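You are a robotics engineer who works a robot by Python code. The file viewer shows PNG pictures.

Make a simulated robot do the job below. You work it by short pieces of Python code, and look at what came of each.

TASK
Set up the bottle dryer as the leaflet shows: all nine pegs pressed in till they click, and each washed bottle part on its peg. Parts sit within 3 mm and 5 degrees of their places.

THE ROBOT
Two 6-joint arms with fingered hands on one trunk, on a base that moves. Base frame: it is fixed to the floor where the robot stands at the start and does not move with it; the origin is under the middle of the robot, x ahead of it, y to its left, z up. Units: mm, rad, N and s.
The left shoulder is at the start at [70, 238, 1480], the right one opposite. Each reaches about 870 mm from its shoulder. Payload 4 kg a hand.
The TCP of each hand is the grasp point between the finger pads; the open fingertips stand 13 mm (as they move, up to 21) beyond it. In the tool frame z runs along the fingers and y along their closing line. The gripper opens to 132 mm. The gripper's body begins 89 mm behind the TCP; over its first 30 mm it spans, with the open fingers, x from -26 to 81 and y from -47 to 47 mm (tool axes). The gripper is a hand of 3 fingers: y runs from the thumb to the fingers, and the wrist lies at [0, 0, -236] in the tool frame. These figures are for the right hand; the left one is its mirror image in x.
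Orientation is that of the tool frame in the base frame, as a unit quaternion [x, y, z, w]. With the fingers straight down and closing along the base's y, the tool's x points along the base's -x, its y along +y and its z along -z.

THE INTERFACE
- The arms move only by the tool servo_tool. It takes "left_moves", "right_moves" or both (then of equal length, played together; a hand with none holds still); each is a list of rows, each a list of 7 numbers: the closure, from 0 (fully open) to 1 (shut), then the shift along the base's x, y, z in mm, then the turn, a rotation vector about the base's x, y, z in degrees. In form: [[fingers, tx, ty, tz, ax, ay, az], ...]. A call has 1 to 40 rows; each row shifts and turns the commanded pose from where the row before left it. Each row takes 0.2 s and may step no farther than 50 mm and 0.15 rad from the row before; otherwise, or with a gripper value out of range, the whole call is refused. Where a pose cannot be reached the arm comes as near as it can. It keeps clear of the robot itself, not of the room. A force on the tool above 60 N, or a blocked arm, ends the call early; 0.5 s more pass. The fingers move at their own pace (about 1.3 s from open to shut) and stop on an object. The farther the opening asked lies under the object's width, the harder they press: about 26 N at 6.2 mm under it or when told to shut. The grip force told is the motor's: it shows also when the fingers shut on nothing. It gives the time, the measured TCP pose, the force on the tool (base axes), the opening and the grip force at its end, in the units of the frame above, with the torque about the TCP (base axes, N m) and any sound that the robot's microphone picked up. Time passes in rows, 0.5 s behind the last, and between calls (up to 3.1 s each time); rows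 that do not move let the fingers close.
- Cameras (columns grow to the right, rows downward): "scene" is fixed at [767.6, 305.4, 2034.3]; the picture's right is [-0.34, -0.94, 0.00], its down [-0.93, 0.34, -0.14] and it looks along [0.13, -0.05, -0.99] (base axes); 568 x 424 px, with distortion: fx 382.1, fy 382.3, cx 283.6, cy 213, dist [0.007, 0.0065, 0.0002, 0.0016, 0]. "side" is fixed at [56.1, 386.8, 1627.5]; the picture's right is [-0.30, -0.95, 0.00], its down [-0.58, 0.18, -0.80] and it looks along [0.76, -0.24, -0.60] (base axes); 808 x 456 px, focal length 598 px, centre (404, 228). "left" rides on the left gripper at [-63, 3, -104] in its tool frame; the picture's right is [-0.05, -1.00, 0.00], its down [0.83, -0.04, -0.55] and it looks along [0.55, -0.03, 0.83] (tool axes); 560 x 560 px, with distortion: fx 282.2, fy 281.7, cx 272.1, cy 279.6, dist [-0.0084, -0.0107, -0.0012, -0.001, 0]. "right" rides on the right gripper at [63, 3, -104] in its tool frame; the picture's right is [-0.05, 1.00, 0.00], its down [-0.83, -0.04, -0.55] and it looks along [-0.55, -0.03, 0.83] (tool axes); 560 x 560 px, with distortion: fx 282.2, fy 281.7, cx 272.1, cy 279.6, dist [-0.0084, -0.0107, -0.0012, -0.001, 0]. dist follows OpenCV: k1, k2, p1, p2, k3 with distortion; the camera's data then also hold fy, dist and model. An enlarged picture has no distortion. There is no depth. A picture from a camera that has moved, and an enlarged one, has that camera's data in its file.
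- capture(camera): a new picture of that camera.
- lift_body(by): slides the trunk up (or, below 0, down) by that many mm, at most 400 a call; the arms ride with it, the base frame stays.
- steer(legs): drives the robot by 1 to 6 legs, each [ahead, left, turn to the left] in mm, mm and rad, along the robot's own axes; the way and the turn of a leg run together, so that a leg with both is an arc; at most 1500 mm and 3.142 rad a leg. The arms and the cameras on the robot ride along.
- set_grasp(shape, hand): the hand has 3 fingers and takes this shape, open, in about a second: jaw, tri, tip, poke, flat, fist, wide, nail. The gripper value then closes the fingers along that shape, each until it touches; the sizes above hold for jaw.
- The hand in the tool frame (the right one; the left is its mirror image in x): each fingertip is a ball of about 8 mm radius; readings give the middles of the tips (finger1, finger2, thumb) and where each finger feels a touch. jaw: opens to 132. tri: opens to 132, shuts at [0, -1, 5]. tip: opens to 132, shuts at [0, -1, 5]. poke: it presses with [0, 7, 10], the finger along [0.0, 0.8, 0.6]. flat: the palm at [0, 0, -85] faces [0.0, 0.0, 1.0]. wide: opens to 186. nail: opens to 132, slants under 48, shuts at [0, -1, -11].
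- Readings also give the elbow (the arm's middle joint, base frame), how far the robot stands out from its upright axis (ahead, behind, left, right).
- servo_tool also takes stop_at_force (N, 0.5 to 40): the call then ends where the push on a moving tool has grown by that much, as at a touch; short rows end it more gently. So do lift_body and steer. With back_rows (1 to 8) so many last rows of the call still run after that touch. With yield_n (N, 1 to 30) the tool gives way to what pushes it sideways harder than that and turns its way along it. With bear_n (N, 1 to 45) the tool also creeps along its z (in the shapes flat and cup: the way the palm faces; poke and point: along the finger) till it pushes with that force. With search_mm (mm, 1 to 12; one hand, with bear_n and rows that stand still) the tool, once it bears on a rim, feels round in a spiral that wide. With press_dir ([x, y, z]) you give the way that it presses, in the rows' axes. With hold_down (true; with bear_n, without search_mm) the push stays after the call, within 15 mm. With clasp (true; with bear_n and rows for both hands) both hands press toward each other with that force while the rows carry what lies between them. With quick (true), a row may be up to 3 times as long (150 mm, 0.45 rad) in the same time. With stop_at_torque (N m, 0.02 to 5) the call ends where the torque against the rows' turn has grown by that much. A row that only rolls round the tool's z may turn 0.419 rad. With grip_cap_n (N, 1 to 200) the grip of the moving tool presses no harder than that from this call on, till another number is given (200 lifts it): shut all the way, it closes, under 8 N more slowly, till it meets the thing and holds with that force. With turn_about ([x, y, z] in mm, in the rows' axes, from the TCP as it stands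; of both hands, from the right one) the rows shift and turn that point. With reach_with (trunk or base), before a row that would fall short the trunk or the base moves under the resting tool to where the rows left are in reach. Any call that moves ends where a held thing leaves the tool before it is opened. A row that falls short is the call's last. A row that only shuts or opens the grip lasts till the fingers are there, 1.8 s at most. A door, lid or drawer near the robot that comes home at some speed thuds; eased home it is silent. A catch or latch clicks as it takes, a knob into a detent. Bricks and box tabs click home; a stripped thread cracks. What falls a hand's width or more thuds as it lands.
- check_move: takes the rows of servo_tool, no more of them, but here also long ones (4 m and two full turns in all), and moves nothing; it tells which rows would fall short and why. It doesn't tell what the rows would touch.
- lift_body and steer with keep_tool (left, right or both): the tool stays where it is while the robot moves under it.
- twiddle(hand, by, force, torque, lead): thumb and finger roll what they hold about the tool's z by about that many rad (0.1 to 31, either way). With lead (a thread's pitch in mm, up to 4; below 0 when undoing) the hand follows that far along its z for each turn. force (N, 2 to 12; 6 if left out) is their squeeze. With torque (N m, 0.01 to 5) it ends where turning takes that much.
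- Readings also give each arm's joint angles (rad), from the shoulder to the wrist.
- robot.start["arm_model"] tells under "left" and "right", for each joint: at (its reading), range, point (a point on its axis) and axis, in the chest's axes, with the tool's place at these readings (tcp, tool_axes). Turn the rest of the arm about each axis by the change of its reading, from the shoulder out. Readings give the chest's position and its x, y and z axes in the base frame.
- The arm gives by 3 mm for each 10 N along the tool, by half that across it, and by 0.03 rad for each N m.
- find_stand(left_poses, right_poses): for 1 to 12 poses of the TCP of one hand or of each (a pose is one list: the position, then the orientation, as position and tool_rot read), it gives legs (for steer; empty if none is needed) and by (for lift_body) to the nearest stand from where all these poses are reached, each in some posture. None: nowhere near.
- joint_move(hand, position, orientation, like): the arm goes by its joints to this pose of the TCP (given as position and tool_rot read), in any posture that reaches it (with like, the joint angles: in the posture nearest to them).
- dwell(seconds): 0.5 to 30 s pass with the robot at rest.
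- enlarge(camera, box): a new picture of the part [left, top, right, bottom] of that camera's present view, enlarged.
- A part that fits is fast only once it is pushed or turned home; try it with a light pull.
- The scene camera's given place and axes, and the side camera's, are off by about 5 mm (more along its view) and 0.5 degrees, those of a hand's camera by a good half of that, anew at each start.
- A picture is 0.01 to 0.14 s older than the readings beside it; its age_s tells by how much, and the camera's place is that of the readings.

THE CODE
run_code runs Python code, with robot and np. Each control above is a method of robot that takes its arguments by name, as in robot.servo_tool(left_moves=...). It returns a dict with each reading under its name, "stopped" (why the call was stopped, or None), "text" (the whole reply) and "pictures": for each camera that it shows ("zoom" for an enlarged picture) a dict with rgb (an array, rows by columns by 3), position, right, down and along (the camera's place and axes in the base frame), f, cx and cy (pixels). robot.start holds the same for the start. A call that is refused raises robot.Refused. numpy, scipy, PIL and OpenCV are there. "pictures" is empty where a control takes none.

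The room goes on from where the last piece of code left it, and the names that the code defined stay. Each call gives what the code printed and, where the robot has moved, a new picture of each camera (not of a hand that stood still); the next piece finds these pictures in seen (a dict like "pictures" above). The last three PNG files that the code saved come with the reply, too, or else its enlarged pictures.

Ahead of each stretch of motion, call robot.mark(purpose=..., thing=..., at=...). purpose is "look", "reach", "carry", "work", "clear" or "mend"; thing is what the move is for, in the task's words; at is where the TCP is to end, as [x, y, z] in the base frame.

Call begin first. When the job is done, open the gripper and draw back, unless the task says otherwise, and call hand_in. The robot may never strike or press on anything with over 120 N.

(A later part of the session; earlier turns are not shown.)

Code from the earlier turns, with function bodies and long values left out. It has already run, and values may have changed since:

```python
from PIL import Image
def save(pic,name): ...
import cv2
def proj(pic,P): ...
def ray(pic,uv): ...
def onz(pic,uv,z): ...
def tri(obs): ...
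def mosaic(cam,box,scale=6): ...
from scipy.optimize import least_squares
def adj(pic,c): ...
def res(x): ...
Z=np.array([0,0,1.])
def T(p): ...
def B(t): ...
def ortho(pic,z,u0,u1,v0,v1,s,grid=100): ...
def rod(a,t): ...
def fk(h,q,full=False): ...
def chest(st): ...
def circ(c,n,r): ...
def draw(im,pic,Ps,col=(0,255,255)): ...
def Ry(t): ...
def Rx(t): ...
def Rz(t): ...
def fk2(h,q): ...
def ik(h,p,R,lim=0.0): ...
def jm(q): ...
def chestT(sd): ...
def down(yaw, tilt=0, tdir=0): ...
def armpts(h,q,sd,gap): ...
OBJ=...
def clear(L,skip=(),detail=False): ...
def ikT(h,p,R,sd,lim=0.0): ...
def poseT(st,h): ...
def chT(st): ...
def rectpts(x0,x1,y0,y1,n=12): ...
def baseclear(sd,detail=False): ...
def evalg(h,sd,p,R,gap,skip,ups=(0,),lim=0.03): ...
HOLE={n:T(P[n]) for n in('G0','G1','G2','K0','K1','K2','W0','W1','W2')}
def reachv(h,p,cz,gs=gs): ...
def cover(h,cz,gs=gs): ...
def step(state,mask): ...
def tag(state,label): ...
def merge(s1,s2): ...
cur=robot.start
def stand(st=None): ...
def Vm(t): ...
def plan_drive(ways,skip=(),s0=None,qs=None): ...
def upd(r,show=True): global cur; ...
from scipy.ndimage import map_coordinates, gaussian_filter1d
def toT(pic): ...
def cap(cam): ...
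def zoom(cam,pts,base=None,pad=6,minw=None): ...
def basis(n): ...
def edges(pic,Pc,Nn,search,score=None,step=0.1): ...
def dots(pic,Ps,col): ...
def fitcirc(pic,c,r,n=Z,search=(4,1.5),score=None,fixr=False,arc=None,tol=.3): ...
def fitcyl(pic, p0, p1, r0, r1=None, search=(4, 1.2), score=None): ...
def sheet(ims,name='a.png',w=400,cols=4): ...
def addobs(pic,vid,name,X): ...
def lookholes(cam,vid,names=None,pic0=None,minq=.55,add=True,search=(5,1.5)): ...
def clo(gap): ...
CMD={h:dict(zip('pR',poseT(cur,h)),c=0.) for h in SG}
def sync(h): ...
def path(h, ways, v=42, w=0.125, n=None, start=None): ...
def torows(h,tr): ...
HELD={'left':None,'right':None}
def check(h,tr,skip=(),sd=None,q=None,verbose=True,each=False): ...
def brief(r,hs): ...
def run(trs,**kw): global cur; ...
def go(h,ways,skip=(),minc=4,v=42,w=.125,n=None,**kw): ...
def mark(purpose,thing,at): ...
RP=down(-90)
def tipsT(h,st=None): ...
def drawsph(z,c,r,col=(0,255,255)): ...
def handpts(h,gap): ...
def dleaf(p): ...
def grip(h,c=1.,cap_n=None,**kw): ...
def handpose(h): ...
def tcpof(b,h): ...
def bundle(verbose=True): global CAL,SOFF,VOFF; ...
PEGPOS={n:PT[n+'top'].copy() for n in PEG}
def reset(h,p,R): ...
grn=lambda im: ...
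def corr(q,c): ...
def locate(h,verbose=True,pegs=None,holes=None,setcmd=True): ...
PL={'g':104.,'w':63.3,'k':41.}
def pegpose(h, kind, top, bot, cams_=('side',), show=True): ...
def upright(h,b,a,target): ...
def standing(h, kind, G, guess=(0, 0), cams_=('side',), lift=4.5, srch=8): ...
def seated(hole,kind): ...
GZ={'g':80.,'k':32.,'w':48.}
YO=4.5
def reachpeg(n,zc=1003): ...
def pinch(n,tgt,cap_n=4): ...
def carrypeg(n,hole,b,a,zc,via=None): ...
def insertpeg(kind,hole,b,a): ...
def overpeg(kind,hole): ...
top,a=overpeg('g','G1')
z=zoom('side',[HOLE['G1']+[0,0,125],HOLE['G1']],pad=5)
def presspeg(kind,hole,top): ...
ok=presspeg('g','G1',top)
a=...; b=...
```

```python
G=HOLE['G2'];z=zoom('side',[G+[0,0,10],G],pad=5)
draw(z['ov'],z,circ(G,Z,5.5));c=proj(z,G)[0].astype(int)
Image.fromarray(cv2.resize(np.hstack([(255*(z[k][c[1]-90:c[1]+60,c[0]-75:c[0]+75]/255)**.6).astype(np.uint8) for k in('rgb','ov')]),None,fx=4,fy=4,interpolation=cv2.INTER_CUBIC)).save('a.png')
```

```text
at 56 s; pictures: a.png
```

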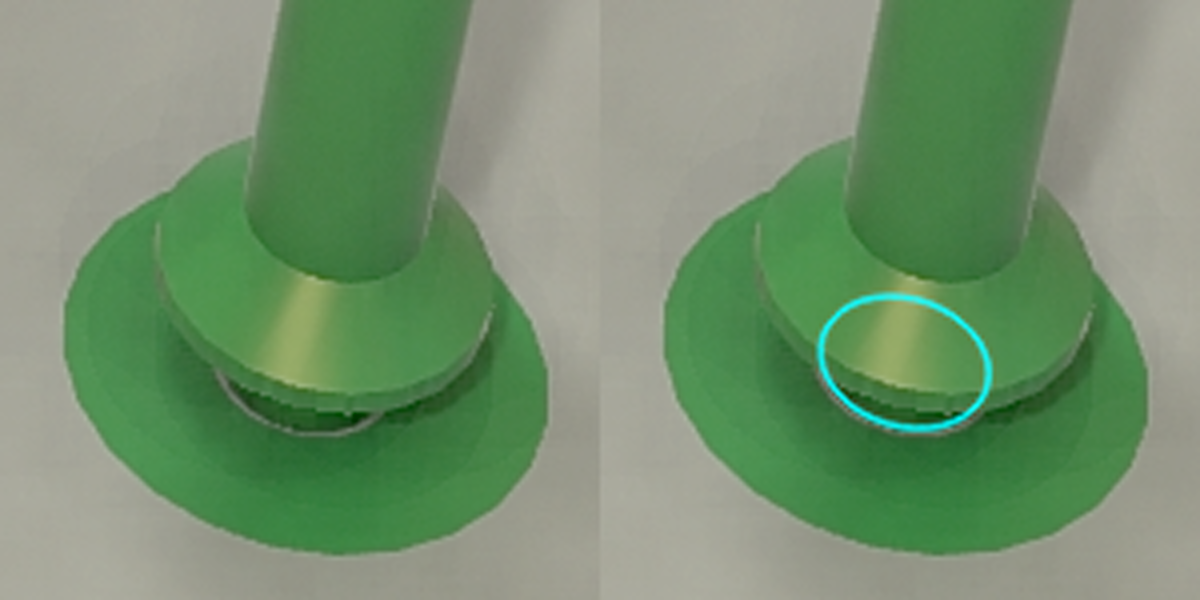

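```python
def presspeg(kind,hole,top):
    h='right';G=HOLE[hole];L=PL[kind];t=(top-G)[:2]
    pts_=[[t[0],t[1]-1.5,L+21.5],[t[0],t[1]-1.5,L+18],[t[0],t[1]-1.5,L+14.5]]
    if np.linalg.norm(t)>3: pts_+=[[t[0]*k,t[1]*k-1.5,L+13] for k in(.6,.25)]
    pts_+=[[du,-1.2,L+dz] for du,dz in((.5,11),(1,8),(1.4,5),(1.8,2),(2,0),(2,-1))]
    r=run({h:[dict(p=G+q_,R=RP,c=1.) for q_ in pts_]},stop_at_force=34)
    ok='snap' in r['text'] or 'click' in r['text']
    p,R=locate(h,setcmd=False);print('TCP over seated top',(p-G)[2]-L,r['right_fingertips'])
    if r['stopped']: reset(h,p-[0,0,.4*(np.array(r['right_ft_force'])[2])],RP)
    if ok: seated(hole,kind)
    return ok
top,a=overpeg('g','G2')
assert np.linalg.norm((top-HOLE['G2'])[:2])<14
ok=presspeg('g','G2',top)
GZ['k']=31.
if ok: tgt=reachpeg('k0')
```

```text
right t 60.5 p [798.76 218.18 996.3 ] err [-0.84  1.77 -1.62] [-0.29  0.3  -0.49] F [-0.84 -0.38 -0.7 ] gap 0.0 grip 25.2 stop None
  > right joints allow a turn about the tool's z of: [4.538, -1.222]
locate ['G2', 'K2', 'W1', 'W2', 'k1', 'k2', 'w2'] read [799.59 218.4  995.92] seen [799.3  218.2  996.69] cmd [799.6  216.42 997.92] rms 0.38
   right (np.float64(-0.08), np.float64(0.38))
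   side (np.float64(-0.27), np.float64(0.93))
standing: top-G [  0.93   0.51 110.99] tilt [0.47 0.26] base [0. 0.] rms 0.03
right t 62.4 p [798.87 213.62 981.  ] err [-2.74 -2.6   9.08] [0.25 0.06 0.1 ] F [ 0.47  0.78 26.1 ] gap 0.0 grip 25.6 stop None
  > right_touch: [-, -, [0.1, 4.8, 3.8]]
  > right joints allow a turn about the tool's z of: [4.712, -1.222]
  > heard: snap
locate ['G2', 'K2', 'W2', 'k1', 'k2', 'w0', 'w2'] read [798.78 213.01 981.33] seen [799.31 213.81 981.62] cmd [801.6  216.22 971.92] rms 0.39
TCP over seated top 8.693007990427532 [[11.6, 1.7, 3.0], [-12.3, 1.2, 3.1], [0.5, 3.6, -2.0]]
right 7 rows; clearance (5.6, 'w0', 25, 6) joint margin (0.33, 'j5', 2) max dq 0.44 q end [ 0.27  0.46  0.    1.09  0.45 -1.41 -2.34]
right t 64.7 p [667.35 343.54 898.7 ] err [ 1.31 -1.03 -1.1 ] [-0.02 -0.11 -0.13] F [-0.73  0.56 -0.4 ] gap 25.3 grip 0.0 stop None
  > right joints allow a turn about the tool's z of: [5.236, -0.698]
at 65 s; pictures: scene, right, side, a.png
```

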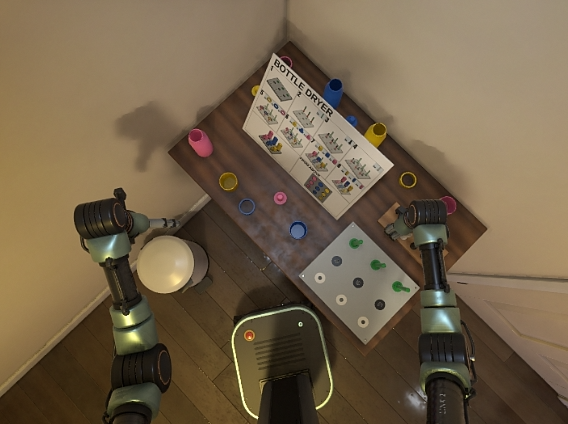

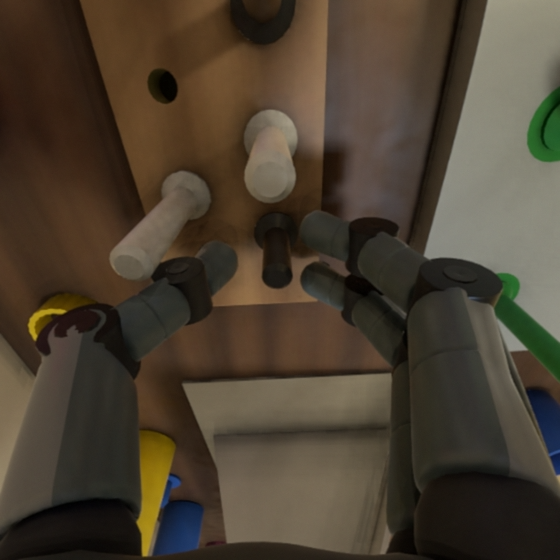

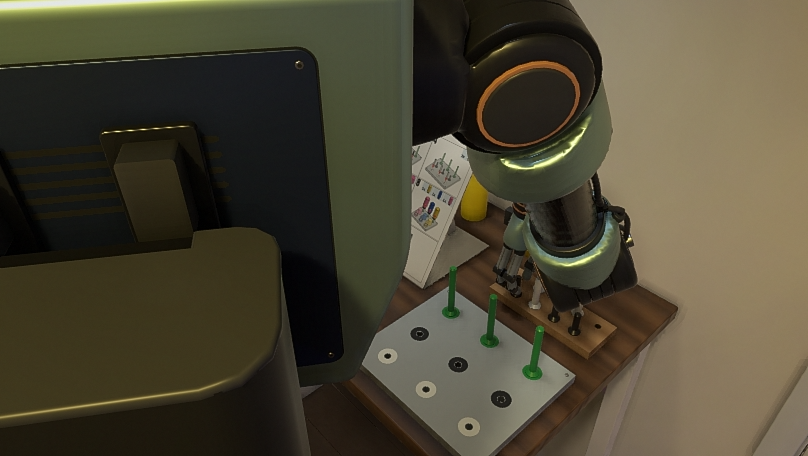

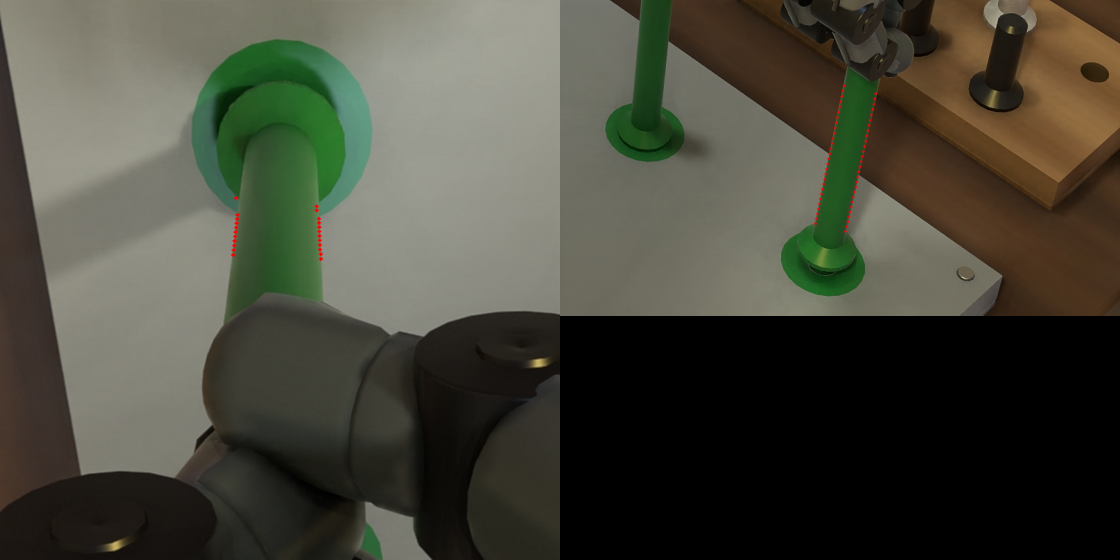

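```python
RQ=down(-125);NM={'g':'green peg','k':'black peg','w':'white peg'}
def carrypeg(n,hole,b,a,zc,via=None):
    h='right';kind=n[0];G=HOLE[hole];p0=CMD[h]['p'].copy();R0=CMD[h]['R']
    OBJ.pop(n,None);PEGPOS.pop(n,None)
    bt=(b-p0)@R0;at=a@R0
    HELD[h]=np.array([np.r_[bt+at*s,6] for s in(-6,20)]+[np.r_[bt+at*2,10]])
    p1,R1=upright(h,b,a,[0,0,0]);Y=Rz(np.radians(-35));R1=Y@R1;p1=Y@p1+G+[0,0,17];mark('carry',NM[kind],p1-[0,0,9])
    d=(p1-p0)*[1,1,0];L=np.linalg.norm(d)
    mid=[(np.r_[(p0+d*25/L)[:2],zc-25],R0,None),(np.r_[(p0+d*.5)[:2],zc],Rz(np.radians(-15))@R0,None),(np.r_[(p1-d*min(.4,35/L))[:2],zc-12],R1,None)] if via is None else [(v_,Rz(np.radians(y_))@R0,None) for v_,y_ in via]
    tr=path(h,[(p0+[0,0,16],R0,None)]+mid+[(p1+[0,0,16],R1,None),(p1,R1,None)],v=34)
    c,j=check(h,tr[2:]);assert c>3 and j>0
    run({h:tr});p,R=locate(h)
    b=p+R@bt;a=R@at
    b,a=pegpose(h,kind,b+a*PL[kind],b);print('off',b-G);return b,a
def overpeg(kind,hole):
    h='right';G=HOLE[hole];L=PL[kind];s=dict(CMD[h]);HELD[h]=None;y=RQ[:,1]
    mark('work',NM[kind],G+[0,0,L+9])
    tr=[dict(s,c=clo(9)),dict(s,c=clo(18)),dict(s,c=clo(26),p=s['p']+y+[0,0,2])]
    tr+=path(h,[(G+[0,0,L+12],RQ,clo(26)),(G+y+[0,0,L+26],RQ,clo(24))],start=tr[-1],v=25)
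    tr+=[dict(tr[-1],c=1.)]
    r=run({h:tr},grip_cap_n=200);locate(h)
    return standing(h,kind,G,lift=7,srch=4)
def presspeg(kind,hole,top):
    h='right';G=HOLE[hole];L=PL[kind];t=(top-G)*[1,1,0];y=RQ[:,1]
    pts_=[t+1.2*y+[0,0,L+dz] for dz in(21.5,18,14.5)]
    if np.linalg.norm(t)>3: pts_+=[t*k+1.2*y+[0,0,L+13] for k in(.5,)]
    pts_+=[1.0*y+[du,du*.3,L+dz] for du,dz in((.5,11),(1,8),(1.4,5),(1.8,2),(2,0),(2,-1))]
    r=run({h:[dict(p=G+q_,R=RQ,c=1.) for q_ in pts_]},stop_at_force=34)
    ok='snap' in r['text'] or 'click' in r['text']
    p,R=locate(h,setcmd=False);print('TCP over seated top',(p-G)[2]-L,r['right_fingertips'])
    if r['stopped']: reset(h,p-[0,0,.4*(np.array(r['right_ft_force'])[2])],RQ)
    if ok: seated(hole,kind)
    return ok
b,a=pinch('k0',tgt)
```

```text
locate ['k0', 'w0'] read [666.64 342.82 897.88] seen [666.61 343.52 897.88] cmd [666.04 344.57 899.8 ] rms 0.24
right t 67.4 p [666.13 344.   900.7 ] err [ 0.09 -0.58  0.9 ] [ 0.11 -0.02 -0.13] F [-0.31  0.03 -0.2 ] gap 5.7 grip 2.8 stop None
  > right_touch: [[5.0, 5.5, 5.5], [-6.1, 7.2, 5.2], [-0.3, -2.2, 3.3]]
  > right joints allow a turn about the tool's z of: [5.236, -0.698]
[[12.5, 9.8, 5.2], [-12.1, 10.5, 6.3], [-1.0, -10.2, 2.9]]
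locate ['w0'] read [665.34 343.67 900.64] seen [665.92 344.19 900.63] cmd [666.04 344.57 899.8 ] rms 0.29
peg bot [665.7  333.26 870.32] top [664.65 340.49 910.67] tilt [-1.47 10.1 ] q [np.float64(0.65), np.float64(0.54), np.float64(0.38), None] rms 0.71
at 67 s; pictures: scene, right, side, a.png
```

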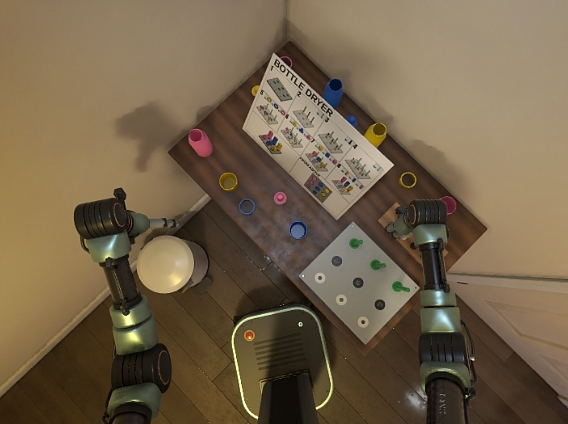

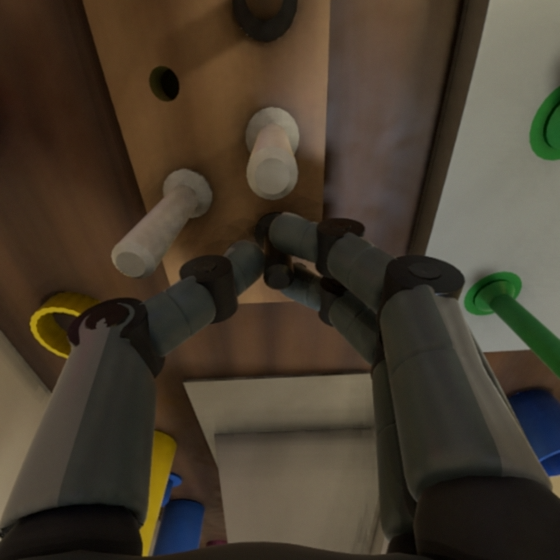

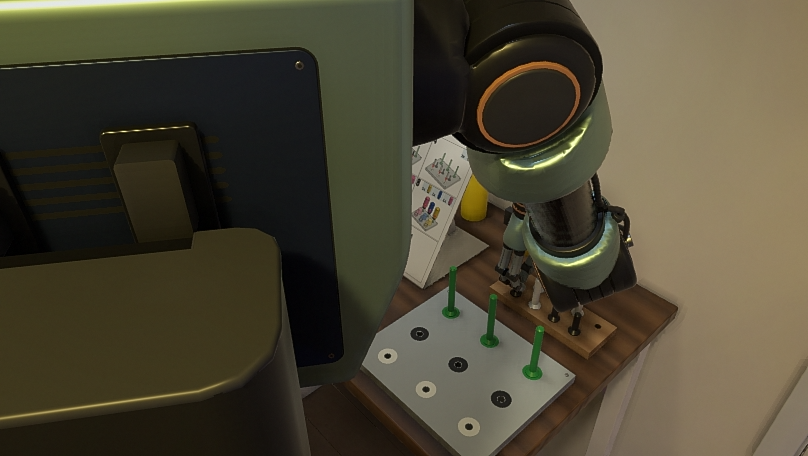

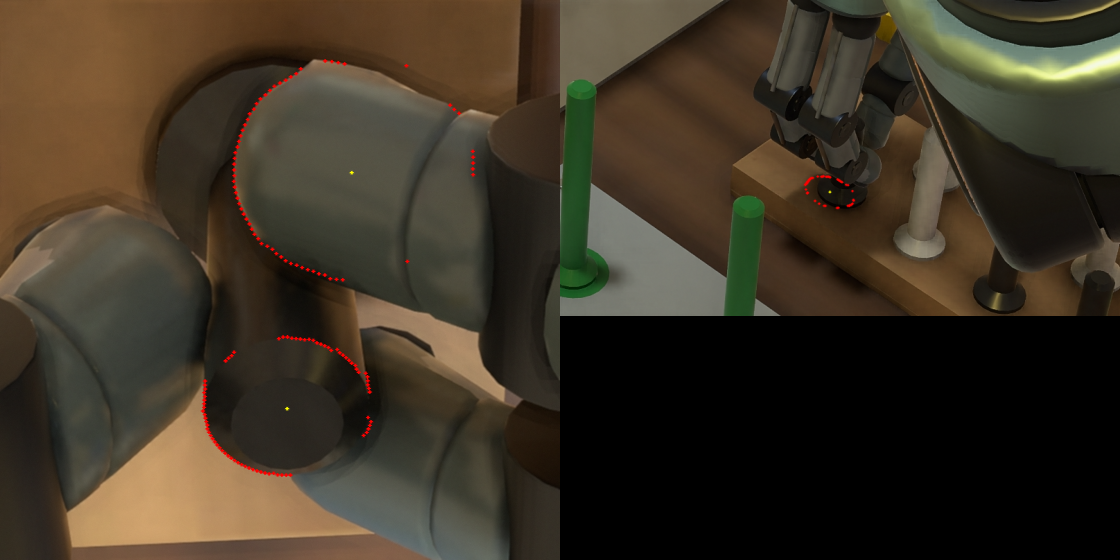

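```python
OCC=np.zeros((0,4))
def setocc(*hs):
    global OCC
    L=[]
    for h in hs:
        p,R=CMD[h]['p'],CMD[h]['R'];tp=np.array(cur[h+'_fingertips'])
        for t in tp:
            sy=1 if t is not None and abs(t[0])>6 else -1;o=np.clip((abs(t[1])-8)/66,0,1)
            ch=np.array([t,[t[0],t[1]+sy*(17-17*o),-15],[t[0],sy*(46+16*o),-46],[t[0],sy*30,-88]])
            for i,rr in enumerate((8.9,11,12)):
                for s in np.linspace(0,1,7): L.append(np.r_[p+R@(ch[i]+(ch[i+1]-ch[i])*s),rr])
    OCC=np.array(L).reshape(-1,4)
def edges(pic,Pc,Nn,search,score=None,step=0.1):
    s=np.arange(-search,search+1e-6,step);Pp=(Pc[:,None,:]+Nn[:,None,:]*s[None,:,None]).reshape(-1,3)
    uv=proj(pic,Pp);H,W=pic['rgb'].shape[:2]
    vis=(uv[:,0]>3)&(uv[:,0]<W-4)&(uv[:,1]>3)&(uv[:,1]<H-4)
    if len(OCC):
        d=Pp-pic['position'];D=np.linalg.norm(d,axis=1);d/=D[:,None];c=OCC[:,:3]-pic['position'];t=d@c.T
        vis&=~(((c*c).sum(1)-t*t<OCC[:,3]**2)&(t<D[:,None]+2)&(t>0)).any(1)
    im=pic['rgb'].astype(np.float32)
    im=np.sqrt(im+4)*16 if score is None else score(im)[...,None]
    pr=np.stack([map_coordinates(im[...,k],[uv[:,1],uv[:,0]],order=1,mode='nearest') for k in range(im.shape[2])],-1).reshape(len(Pc),len(s),-1)
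    g=gaussian_filter1d(pr,2,axis=1,order=1)
    g=np.linalg.norm(g,axis=2) if score is None else -g[...,0]
    g[:,:2]=0;g[:,-2:]=0;g=g*vis.reshape(g.shape);j=g.argmax(1)
    return s[j],g.max(1)
def pegpose(h,kind,top,bot,cams_=('side',),show=True,sr=None):
    setocc(h);sr=sr or {'g':7,'k':2.5,'w':3.5}[kind]
    L=PL[kind];ims=[];top=np.array(top,float);bot=np.array(bot,float);t0=top.copy()
    z=zoom(h,[top,bot],pad=30);ax=(top-bot)/np.linalg.norm(top-bot);cons=[]
    f=fitcirc(z,top-2*ax,6,ax,search=(3,1),fixr=True)
    if f and f[2]>.35:
        a1,a2,_=basis(f[0]-z['position']);cons+=[(L-2,a1,z['position'],.15),(L-2,a2,z['position'],.15)]
    f2=fitcirc(z,bot+1*ax,10.95,ax,search=(sr,1.5,.8),fixr=True)
    if f2 and f2[2]>.2:
        a1,a2,_=basis(f2[0]-z['position']);cons+=[(1,a1,z['position'],.2),(1,a2,z['position'],.2)];bot=f2[0]-ax
    q=[f and round(f[2],2),f2 and round(f2[2],2)];ims.append(z['ov'])
    for c in cams_:
        zz=zoom(c,[top,bot],pad=8);ax=(top-bot)/np.linalg.norm(top-bot)
        f3=fitcirc(zz,bot+ax,10.95,ax,search=(3,1),fixr=True)
        if f3 and f3[2]>.3:
            a1,a2,_=basis(f3[0]-zz['position']);cons+=[(1,a1,zz['position'],.3),(1,a2,zz['position'],.3)]
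        q+=[f3 and round(f3[2],2)];c_=proj(zz,bot)[0].astype(int);ims.append(zz['ov'][max(0,c_[1]-130):c_[1]+70,max(0,c_[0]-100):c_[0]+100])
    def unp(x): a=np.array([x[3],x[4],1.]);return x[:3],a/np.linalg.norm(a)
    def res(x):
        b,a=unp(x);return np.r_[[(b+s*a-o)@nn/sg for s,nn,o,sg in cons],(b+L*a-t0)/[1.,1.,1.5],x[3:]/.06]
    so=least_squares(res,np.r_[bot,0,0],loss='soft_l1');b,a=unp(so.x)
    print('peg bot',b,'top',b+L*a,'tilt',np.degrees(a[:2]),'q',np.array(q),'rms',np.sqrt(np.mean(so.fun**2)).round(2))
    if show: sheet([(255*(i/255)**.7).astype(np.uint8) for i in ims],w=500)
    setocc();return b,a
g=PEGPOS['k0'];b,a=pegpose('right','k',g,g-[0,0,41]);print(g)
```

```text
peg bot [664.87 340.73 868.65] top [663.96 340.12 909.63] tilt [-1.26 -0.85] q [0.64 0.47 0.67] rms 1.04
[666.04 340.07 909.8 ]
at 67 s; pictures: a.png
```

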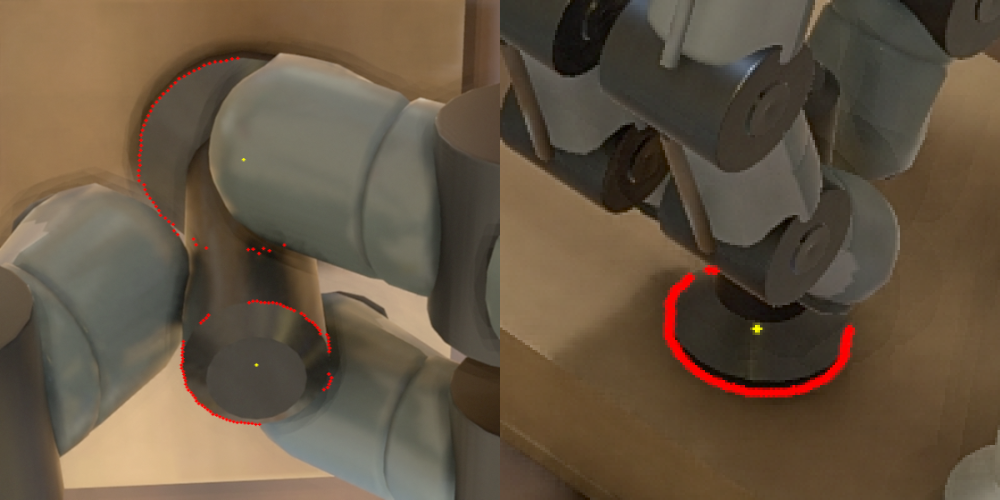

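```python
b,a=carrypeg('k0','K0',b,a,0,via=[((666,325,965),0),((665,217,990),0),((640,160,975),-28)])
```

```text
right 13 rows; clearance (5.9, 'table', 43, 12) joint margin (0.19, 'j5', 6) max dq 0.28 q end [-0.07  0.08  0.    1.71  0.09 -1.62 -1.51]
right t 71.0 p [623.06 142.65 919.2 ] err [-0.5  -0.74  1.4 ] [ 0.33  0.04 -0.22] F [-0.32 -1.17  0.7 ] gap 4.3 grip 2.7 stop None
  > right_touch: [[4.0, 5.8, 5.5], [-6.4, 7.5, 4.9], [0.1, -2.1, 3.7]]
  > right joints allow a turn about the tool's z of: [4.363, -1.396]
locate ['K0', 'K1', 'W0'] read [623.51 143.34 919.23] seen [623.4  142.53 918.95] cmd [623.56 143.39 917.8 ] rms 0.27
peg bot [620.84 141.29 886.14] top [618.79 139.67 927.06] tilt [-2.86 -2.26] q [0.64 0.37 0.54] rms 0.53
off [ 0.98  0.12 17.24]
at 71 s; pictures: scene, right, side, a.png
```

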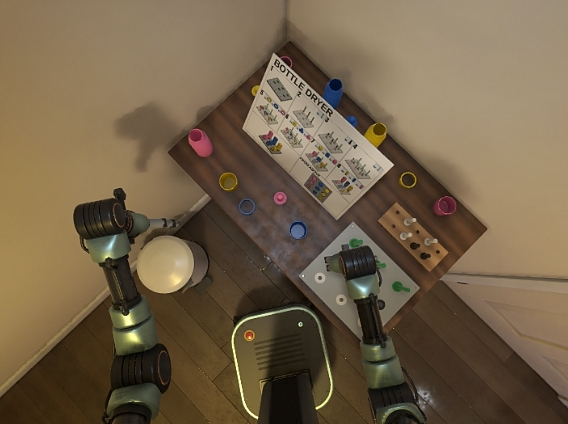

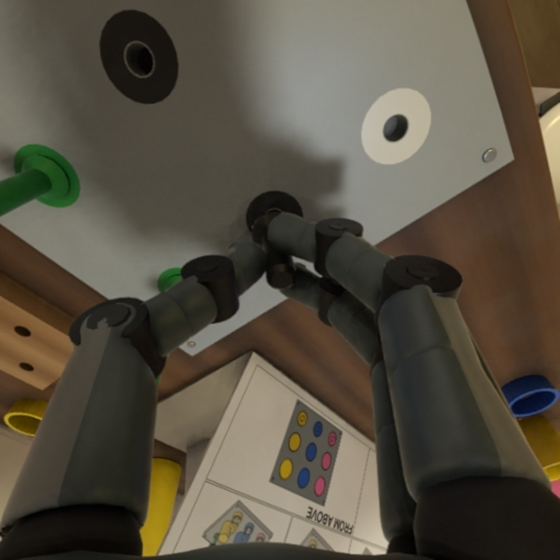

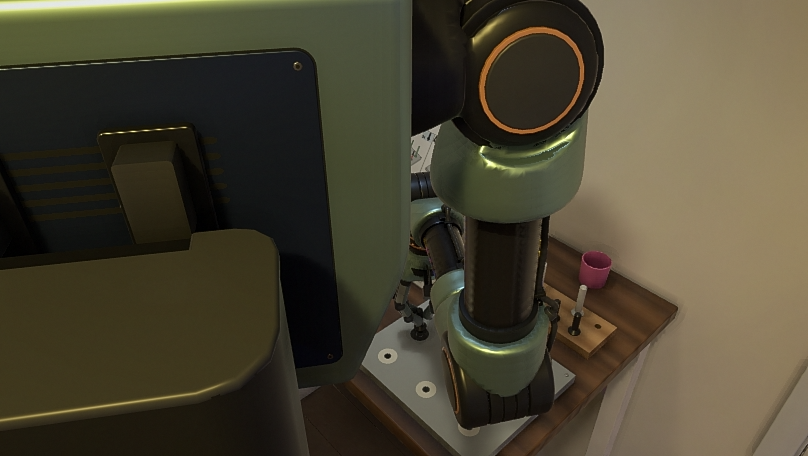

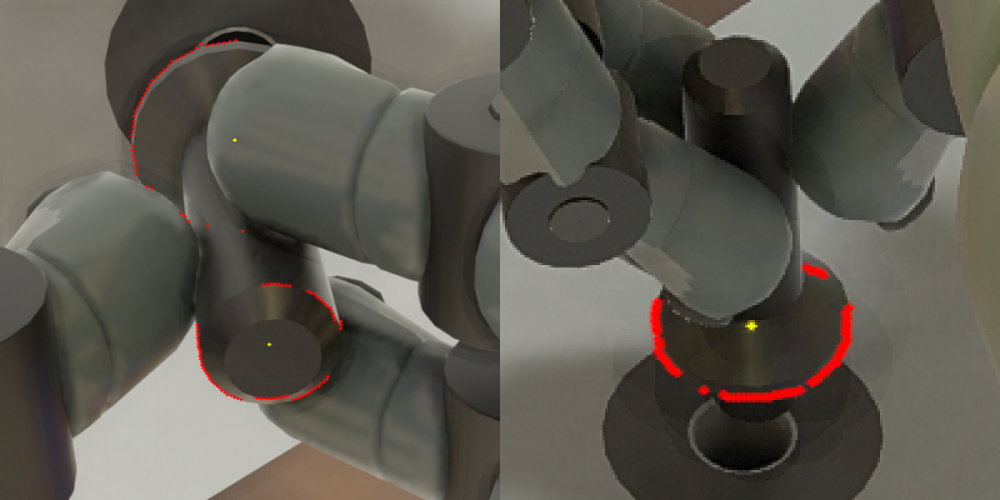

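```python
def insertpeg(kind,hole,b,a):
    h='right';G=HOLE[hole];p1,R1=upright(h,b,a,G+[0,0,13.5]);c=CMD[h]['c'];bt=(b-CMD[h]['p'])@CMD[h]['R']
    mark('work',NM[kind],p1-[0,0,9])
    r=run({h:[dict(p=p1-[0,0,dz],R=R1,c=c) for dz in(0,1,4,7,10)]},stop_at_force=6)
    p,R=locate(h);b,a=pegpose(h,kind,G+[0,0,7+PL[kind]],G+[0,0,7]);print('off',b-G,'hand says',p+R@bt-G);return b,a
def entered(b,hole): d=b-HOLE[hole];return np.hypot(*d[:2])<1.3 and d[2]<9.2
b,a=insertpeg('k','K0',b,a)
if entered(b,'K0'):
    top,a=overpeg('k','K0')
    z=zoom('side',[HOLE['K0']+[0,0,60],HOLE['K0']],pad=5);save(z,'b.png')
```

```text
right t 72.5 p [624.75 145.84 905.4 ] err [0.69 2.14 0.43] [ 0.13 -0.07  0.03] F [-0.13 -0.05  2.8 ] gap 4.6 grip 3.9 stop None
  > right_touch: [[4.7, 4.5, 4.9], [-6.2, 5.0, 4.1], [-0.3, -1.9, 3.9]]
  > right joints allow a turn about the tool's z of: [4.363, -1.396]
locate ['K0', 'K1', 'W0'] read [624.84 145.74 905.23] seen [625.2  144.52 906.55] cmd [624.06 143.7  904.97] rms 0.56
peg bot [621.61 140.82 878.51] top [623.26 141.76 919.47] tilt [2.31 1.32] q [0.59 0.33 0.5 ] rms 1.27
off [ 1.75 -0.35  9.62] hand says [1.25 0.85 5.06]
at 73 s; pictures: scene, right, side, a.png
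```

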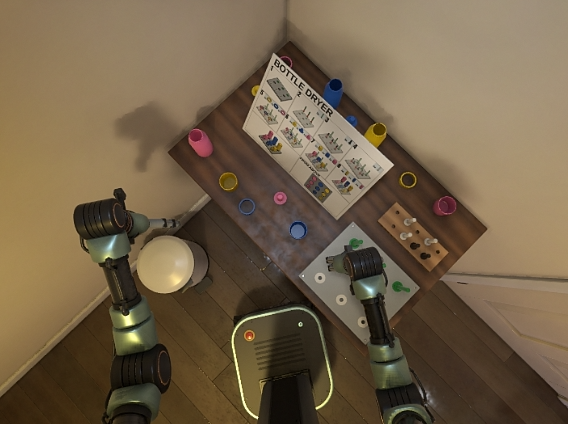

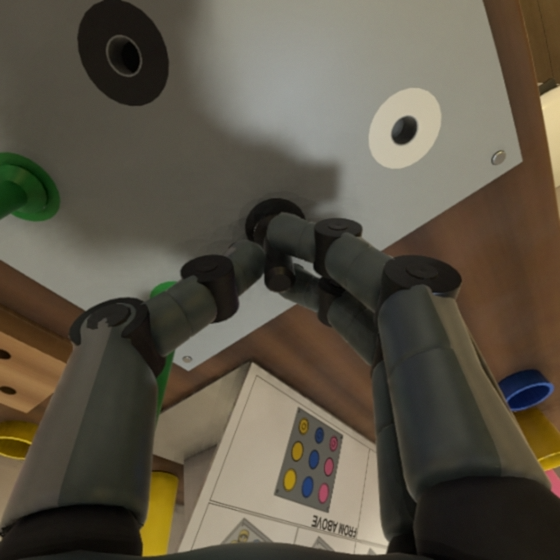

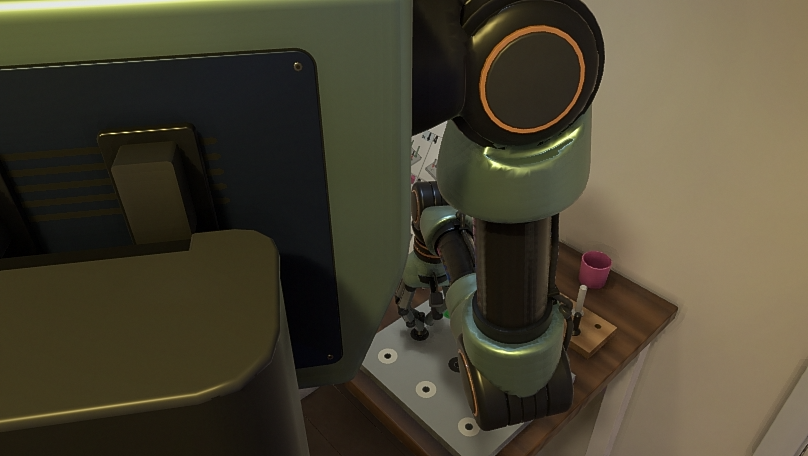

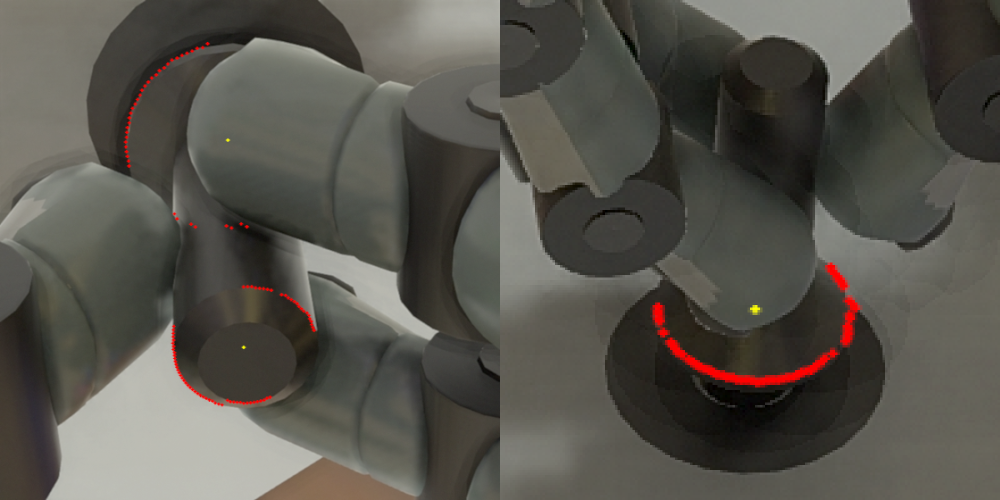

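```python
def closeup(G,name='a.png',cam='side',g=.5):
    z=zoom(cam,[G+[0,0,10],G],pad=5)
    draw(z['ov'],z,circ(G,Z,5.9))
    for dz,col_ in((6,(255,0,0)),(8,(0,255,0)),(11,(0,0,255))): draw(z['ov'],z,circ(G+[0,0,dz],Z,10.95),col_)
    c=proj(z,G)[0].astype(int)
    Image.fromarray(cv2.resize(np.hstack([(255*np.clip(z[k][c[1]-90:c[1]+60,c[0]-75:c[0]+75]/160,0,1)**g).astype(np.uint8) for k in('rgb','ov')]),None,fx=4,fy=4,interpolation=cv2.INTER_CUBIC)).save(name)
closeup(HOLE['K0'])
```

```text
at 73 s; pictures: a.png
```

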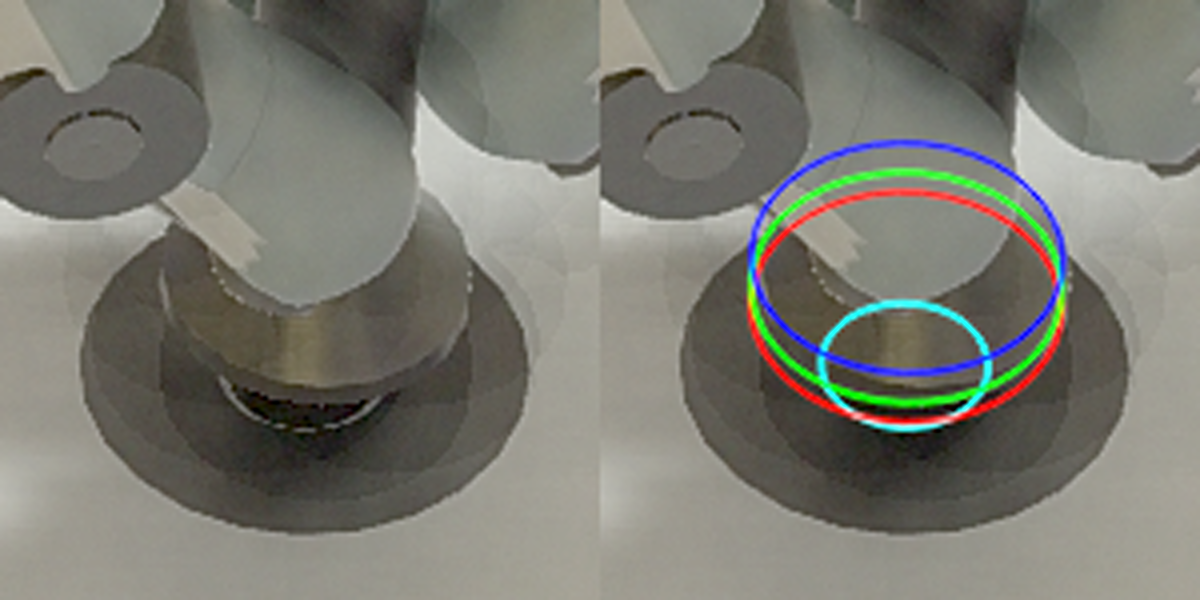

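```python
top,a=overpeg('k','K0')
z=zoom('side',[HOLE['K0']+[0,0,60],HOLE['K0']],pad=5);z['rgb']=(255*(z['rgb']/255)**.6).astype(np.uint8);save(z,'b.png')
```

```text
right t 76.2 p [617.43 141.17 934.5 ] err [-1.86  0.82 -1.4 ] [-0.2   0.11 -0.05] F [ 0.03  0.31 -0.1 ] gap 0.1 grip 25.9 stop None
  > right joints allow a turn about the tool's z of: [4.363, -1.396]
locate ['K0', 'K1', 'W0'] read [618.87 140.77 934.41] seen [618.71 140.22 934.26] cmd [619.29 140.35 935.9 ] rms 0.19
   right (np.float64(4.0), np.float64(0.77))
   side (np.float64(-0.31), np.float64(0.92))
standing: top-G [ 1.69  1.57 47.95] tilt [1.9  1.76] base [0.03 0.03] rms 0.14
at 76 s; pictures: scene, right, side, a.png, b.png
```

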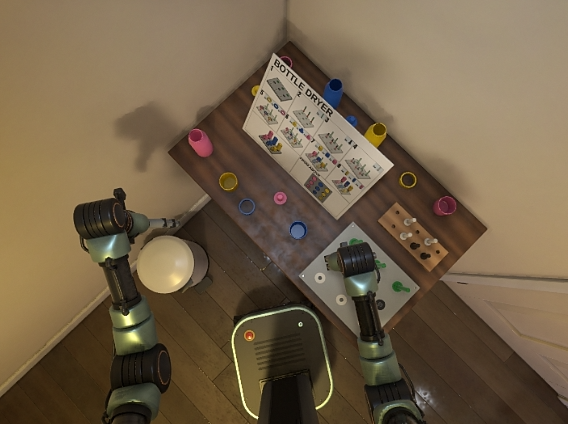

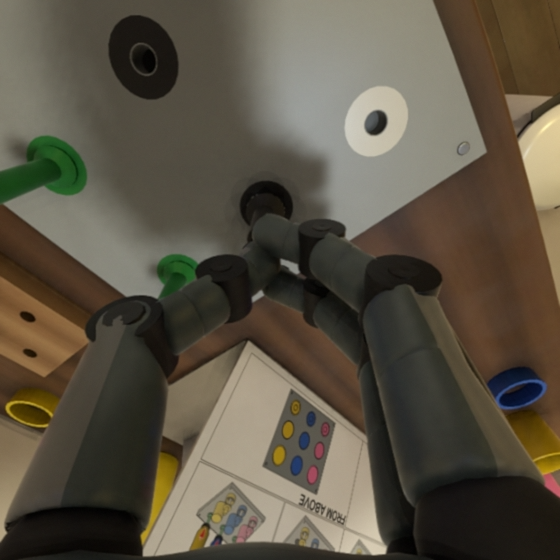

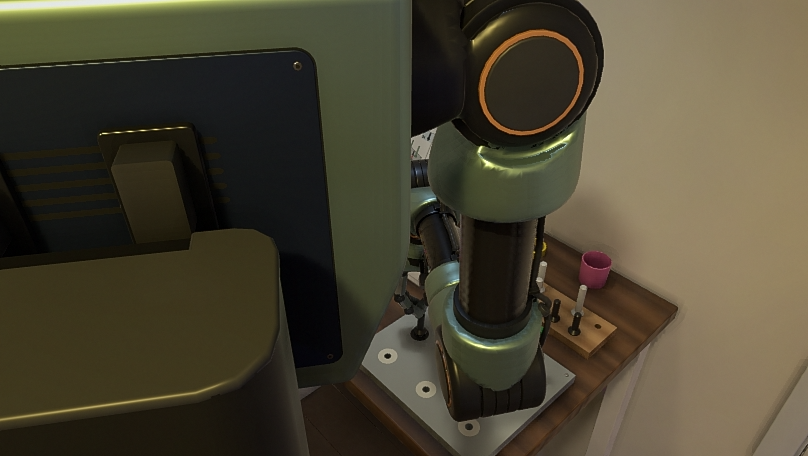

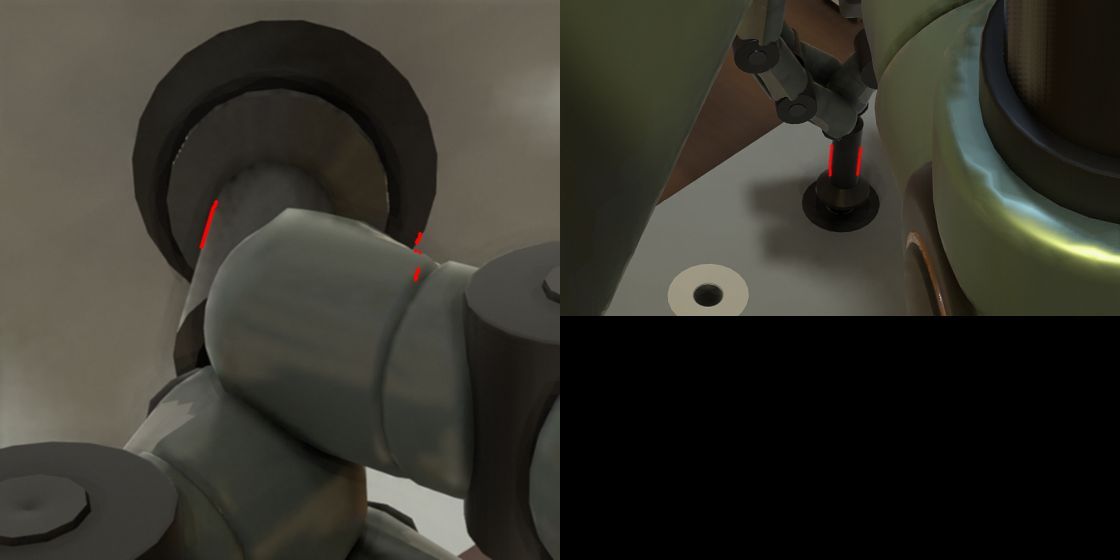

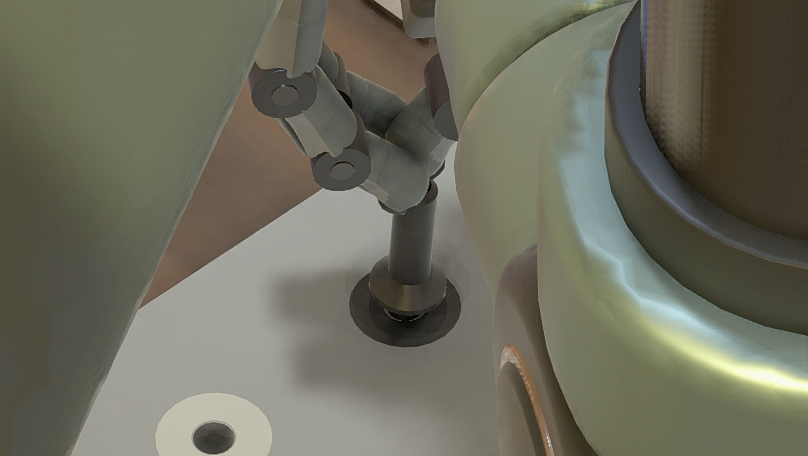

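```python
def reachpeg(n,zc=1003):
    kind=n[0];g=PEGPOS[n];zb=g[2]-PL[kind];tgt=np.array([g[0],g[1]+YO,zb+GZ[kind]]);p0=CMD['right']['p']
    mark('reach',NM[kind],tgt)
    d=(tgt-p0)*[1,1,0];f1=(175-p0[1])/d[1];f2=(270-p0[1])/d[1]
    tr=path('right',[(p0+[0,0,26],None,None),(np.r_[(p0+f1*d)[:2],zc-4],down(-115),clo(16)),(np.r_[(p0+f2*d)[:2],zc],down(-97),clo(26)),(np.r_[(tgt-d*.02)[:2],962],RP,clo(26)),(tgt+[0,0,24],RP,clo(25)),(tgt,RP,clo(24))],v=38)
    c,j=check('right',tr[2:],skip=(n,));assert c>2 and j>0
    run({'right':tr});return tgt
ok=presspeg('k','K0',top)
if ok:
    tgt=reachpeg('k1');b,a=pinch('k1',tgt)
```

```text
right t 78.3 p [618.86 142.61 917.3 ] err [-2.43  1.65  8.4 ] [0.47 0.13 0.06] F [ 0.91  0.79 24.  ] gap 0.1 grip 26.3 stop None
  > right_touch: [-, -, [0.8, 2.1, 5.1]]
  > right joints allow a turn about the tool's z of: [4.538, -1.396]
  > heard: snap
locate ['K0', 'K1', 'W0'] read [619.52 142.35 919.27] seen [619.14 142.28 919.98] cmd [621.29 140.95 908.9 ] rms 0.34
TCP over seated top 10.085420996298353 [[11.8, -0.1, 3.1], [-11.9, 0.9, 2.2], [-0.2, 1.5, -1.6]]
right 10 rows; clearance (5.2, 'w2', 25, 9) joint margin (0.15, 'j5', 0) max dq 0.21 q end [ 0.03  0.63  0.    1.27  0.65 -1.36 -2.32]
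right t 81.2 p [750.85 344.84 898.4 ] err [ 0.59  0.22 -1.39] [-0.09  0.14  0.23] F [ 0.41 -0.08  0.2 ] gap 25.1 grip 0.1 stop None
  > right joints allow a turn about the tool's z of: [5.236, -0.698]
locate ['k1', 'k2', 'w0', 'w1', 'w2'] read [749.81 344.85 899.33] seen [750.34 343.72 899.31] cmd [750.26 344.62 899.79] rms 0.89
right t 83.4 p [751.73 346.52 899.6 ] err [ 1.47  1.9  -0.19] [-0.09  0.14  0.23] F [ 1.   -0.46  0.3 ] gap 7.7 grip 3.6 stop None
  > right_touch: [[4.5, 7.5, 3.8], [-6.5, 6.6, 5.1], [0.0, -1.3, 2.8]]
  > right joints allow a turn about the tool's z of: [5.236, -0.698]
[[11.9, 10.3, 4.2], [-12.7, 11.6, 5.1], [-0.5, -10.1, 3.3]]
locate ['w0', 'w1', 'w2'] read [749.4  346.63 900.78] seen [750.01 346.2  900.77] cmd [750.26 344.62 899.79] rms 0.26
peg bot [749.35 341.52 869.38] top [748.51 342.6  910.36] tilt [-1.17  1.51] q [0.65 0.34 0.66] rms 1.04
at 83 s; pictures: scene, right, side, a.png
```

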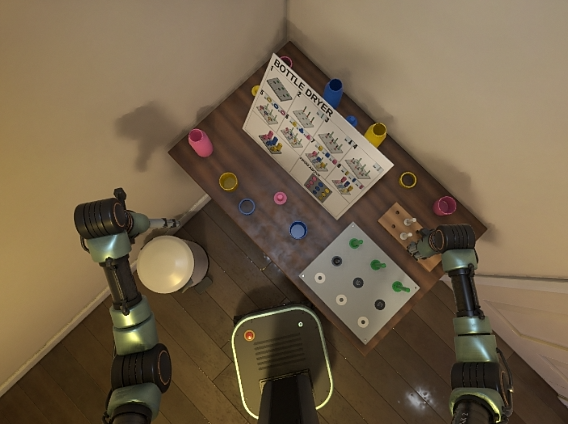

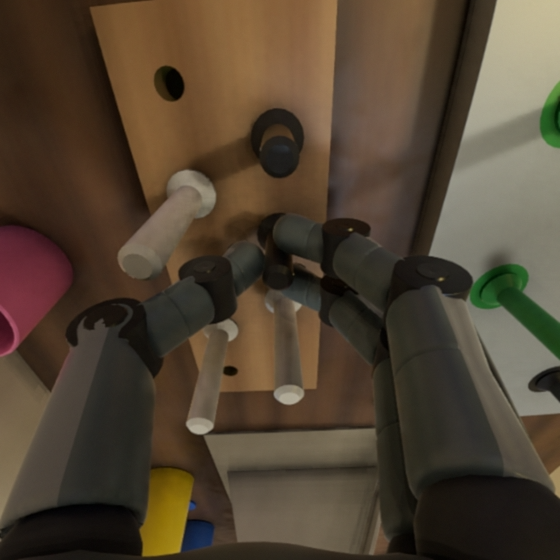

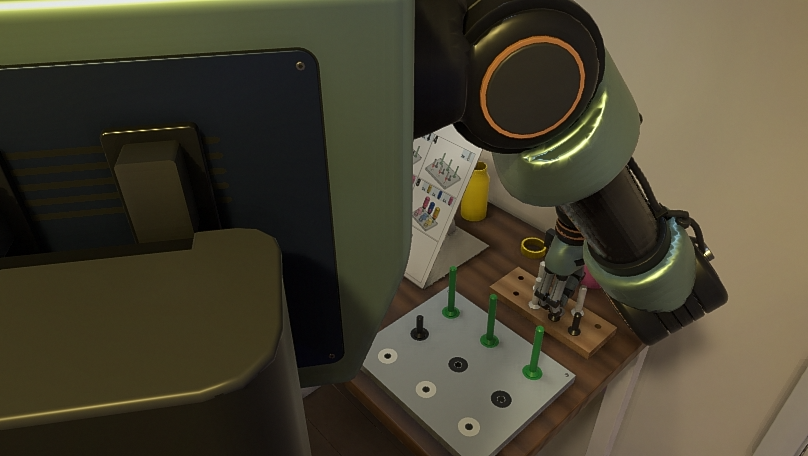

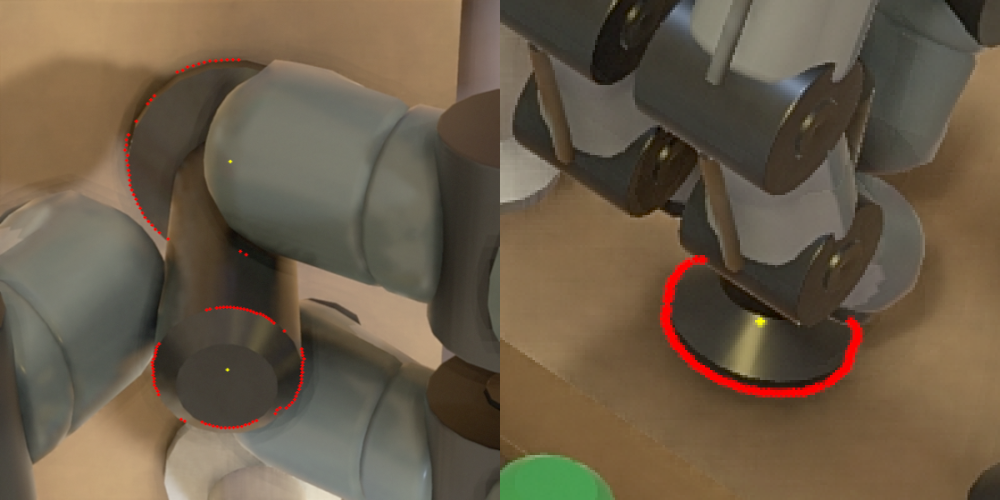

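```python
b,a=carrypeg('k1','K1',b,a,0,via=[((751,325,965),0),((754,217,990),0),((730,160,975),-28)])
assert np.linalg.norm((b-HOLE['K1'])[:2])<5
b,a=insertpeg('k','K1',b,a);closeup(HOLE['K1'],'b.png')
```

```text
right 13 rows; clearance (5.9, 'table', 43, 12) joint margin (0.33, 'j5', 9) max dq 0.27 q end [-0.31  0.26  0.    1.91  0.22 -1.57 -1.44]
right t 86.9 p [714.4  144.96 916.2 ] err [ 1.34  1.27 -1.17] [ 0.18 -0.54 -0.23] F [-0.25  0.89 -0.4 ] gap 4.5 grip 3.8 stop None
  > right_touch: [[4.8, 5.9, 4.1], [-5.8, 5.6, 4.5], [0.1, -0.9, 3.9]]
  > right joints allow a turn about the tool's z of: [4.363, -1.571]
locate ['G0', 'K1', 'K2', 'W0', 'W1'] read [714.1  143.17 916.84] seen [714.76 143.7  917.09] cmd [713.06 143.69 917.37] rms 0.74
peg bot [712.37 141.3  886.57] top [711.58 140.37 927.55] tilt [-1.1  -1.29] q [0.66 0.43 0.48] rms 0.92
off [ 2.58  0.02 17.67]
right t 88.3 p [710.13 144.06 905.1 ] err [-2.63 -0.32  2.3 ] [0.31 0.18 0.03] F [ 0.18 -0.08  4.6 ] gap 4.7 grip 3.6 stop None
  > right_touch: [[6.8, 6.2, 4.1], [-6.4, 6.1, 3.9], [-0.4, -1.3, 4.4]]
  > right joints allow a turn about the tool's z of: [4.363, -1.571]
locate ['K1', 'K2', 'W0', 'W1'] read [711.52 144.75 903.4 ] seen [710.41 143.75 904.24] cmd [712.77 144.38 902.8 ] rms 0.49
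peg bot [709.28 140.49 877.67] top [709.72 141.18 918.67] tilt [0.61 0.96] q [0.35 0.38 0.42] rms 1.23
off [-0.51 -0.79  8.78] hand says [-2.44 -0.55  4.94]
at 88 s; pictures: scene, right, side, a.png, b.png
```

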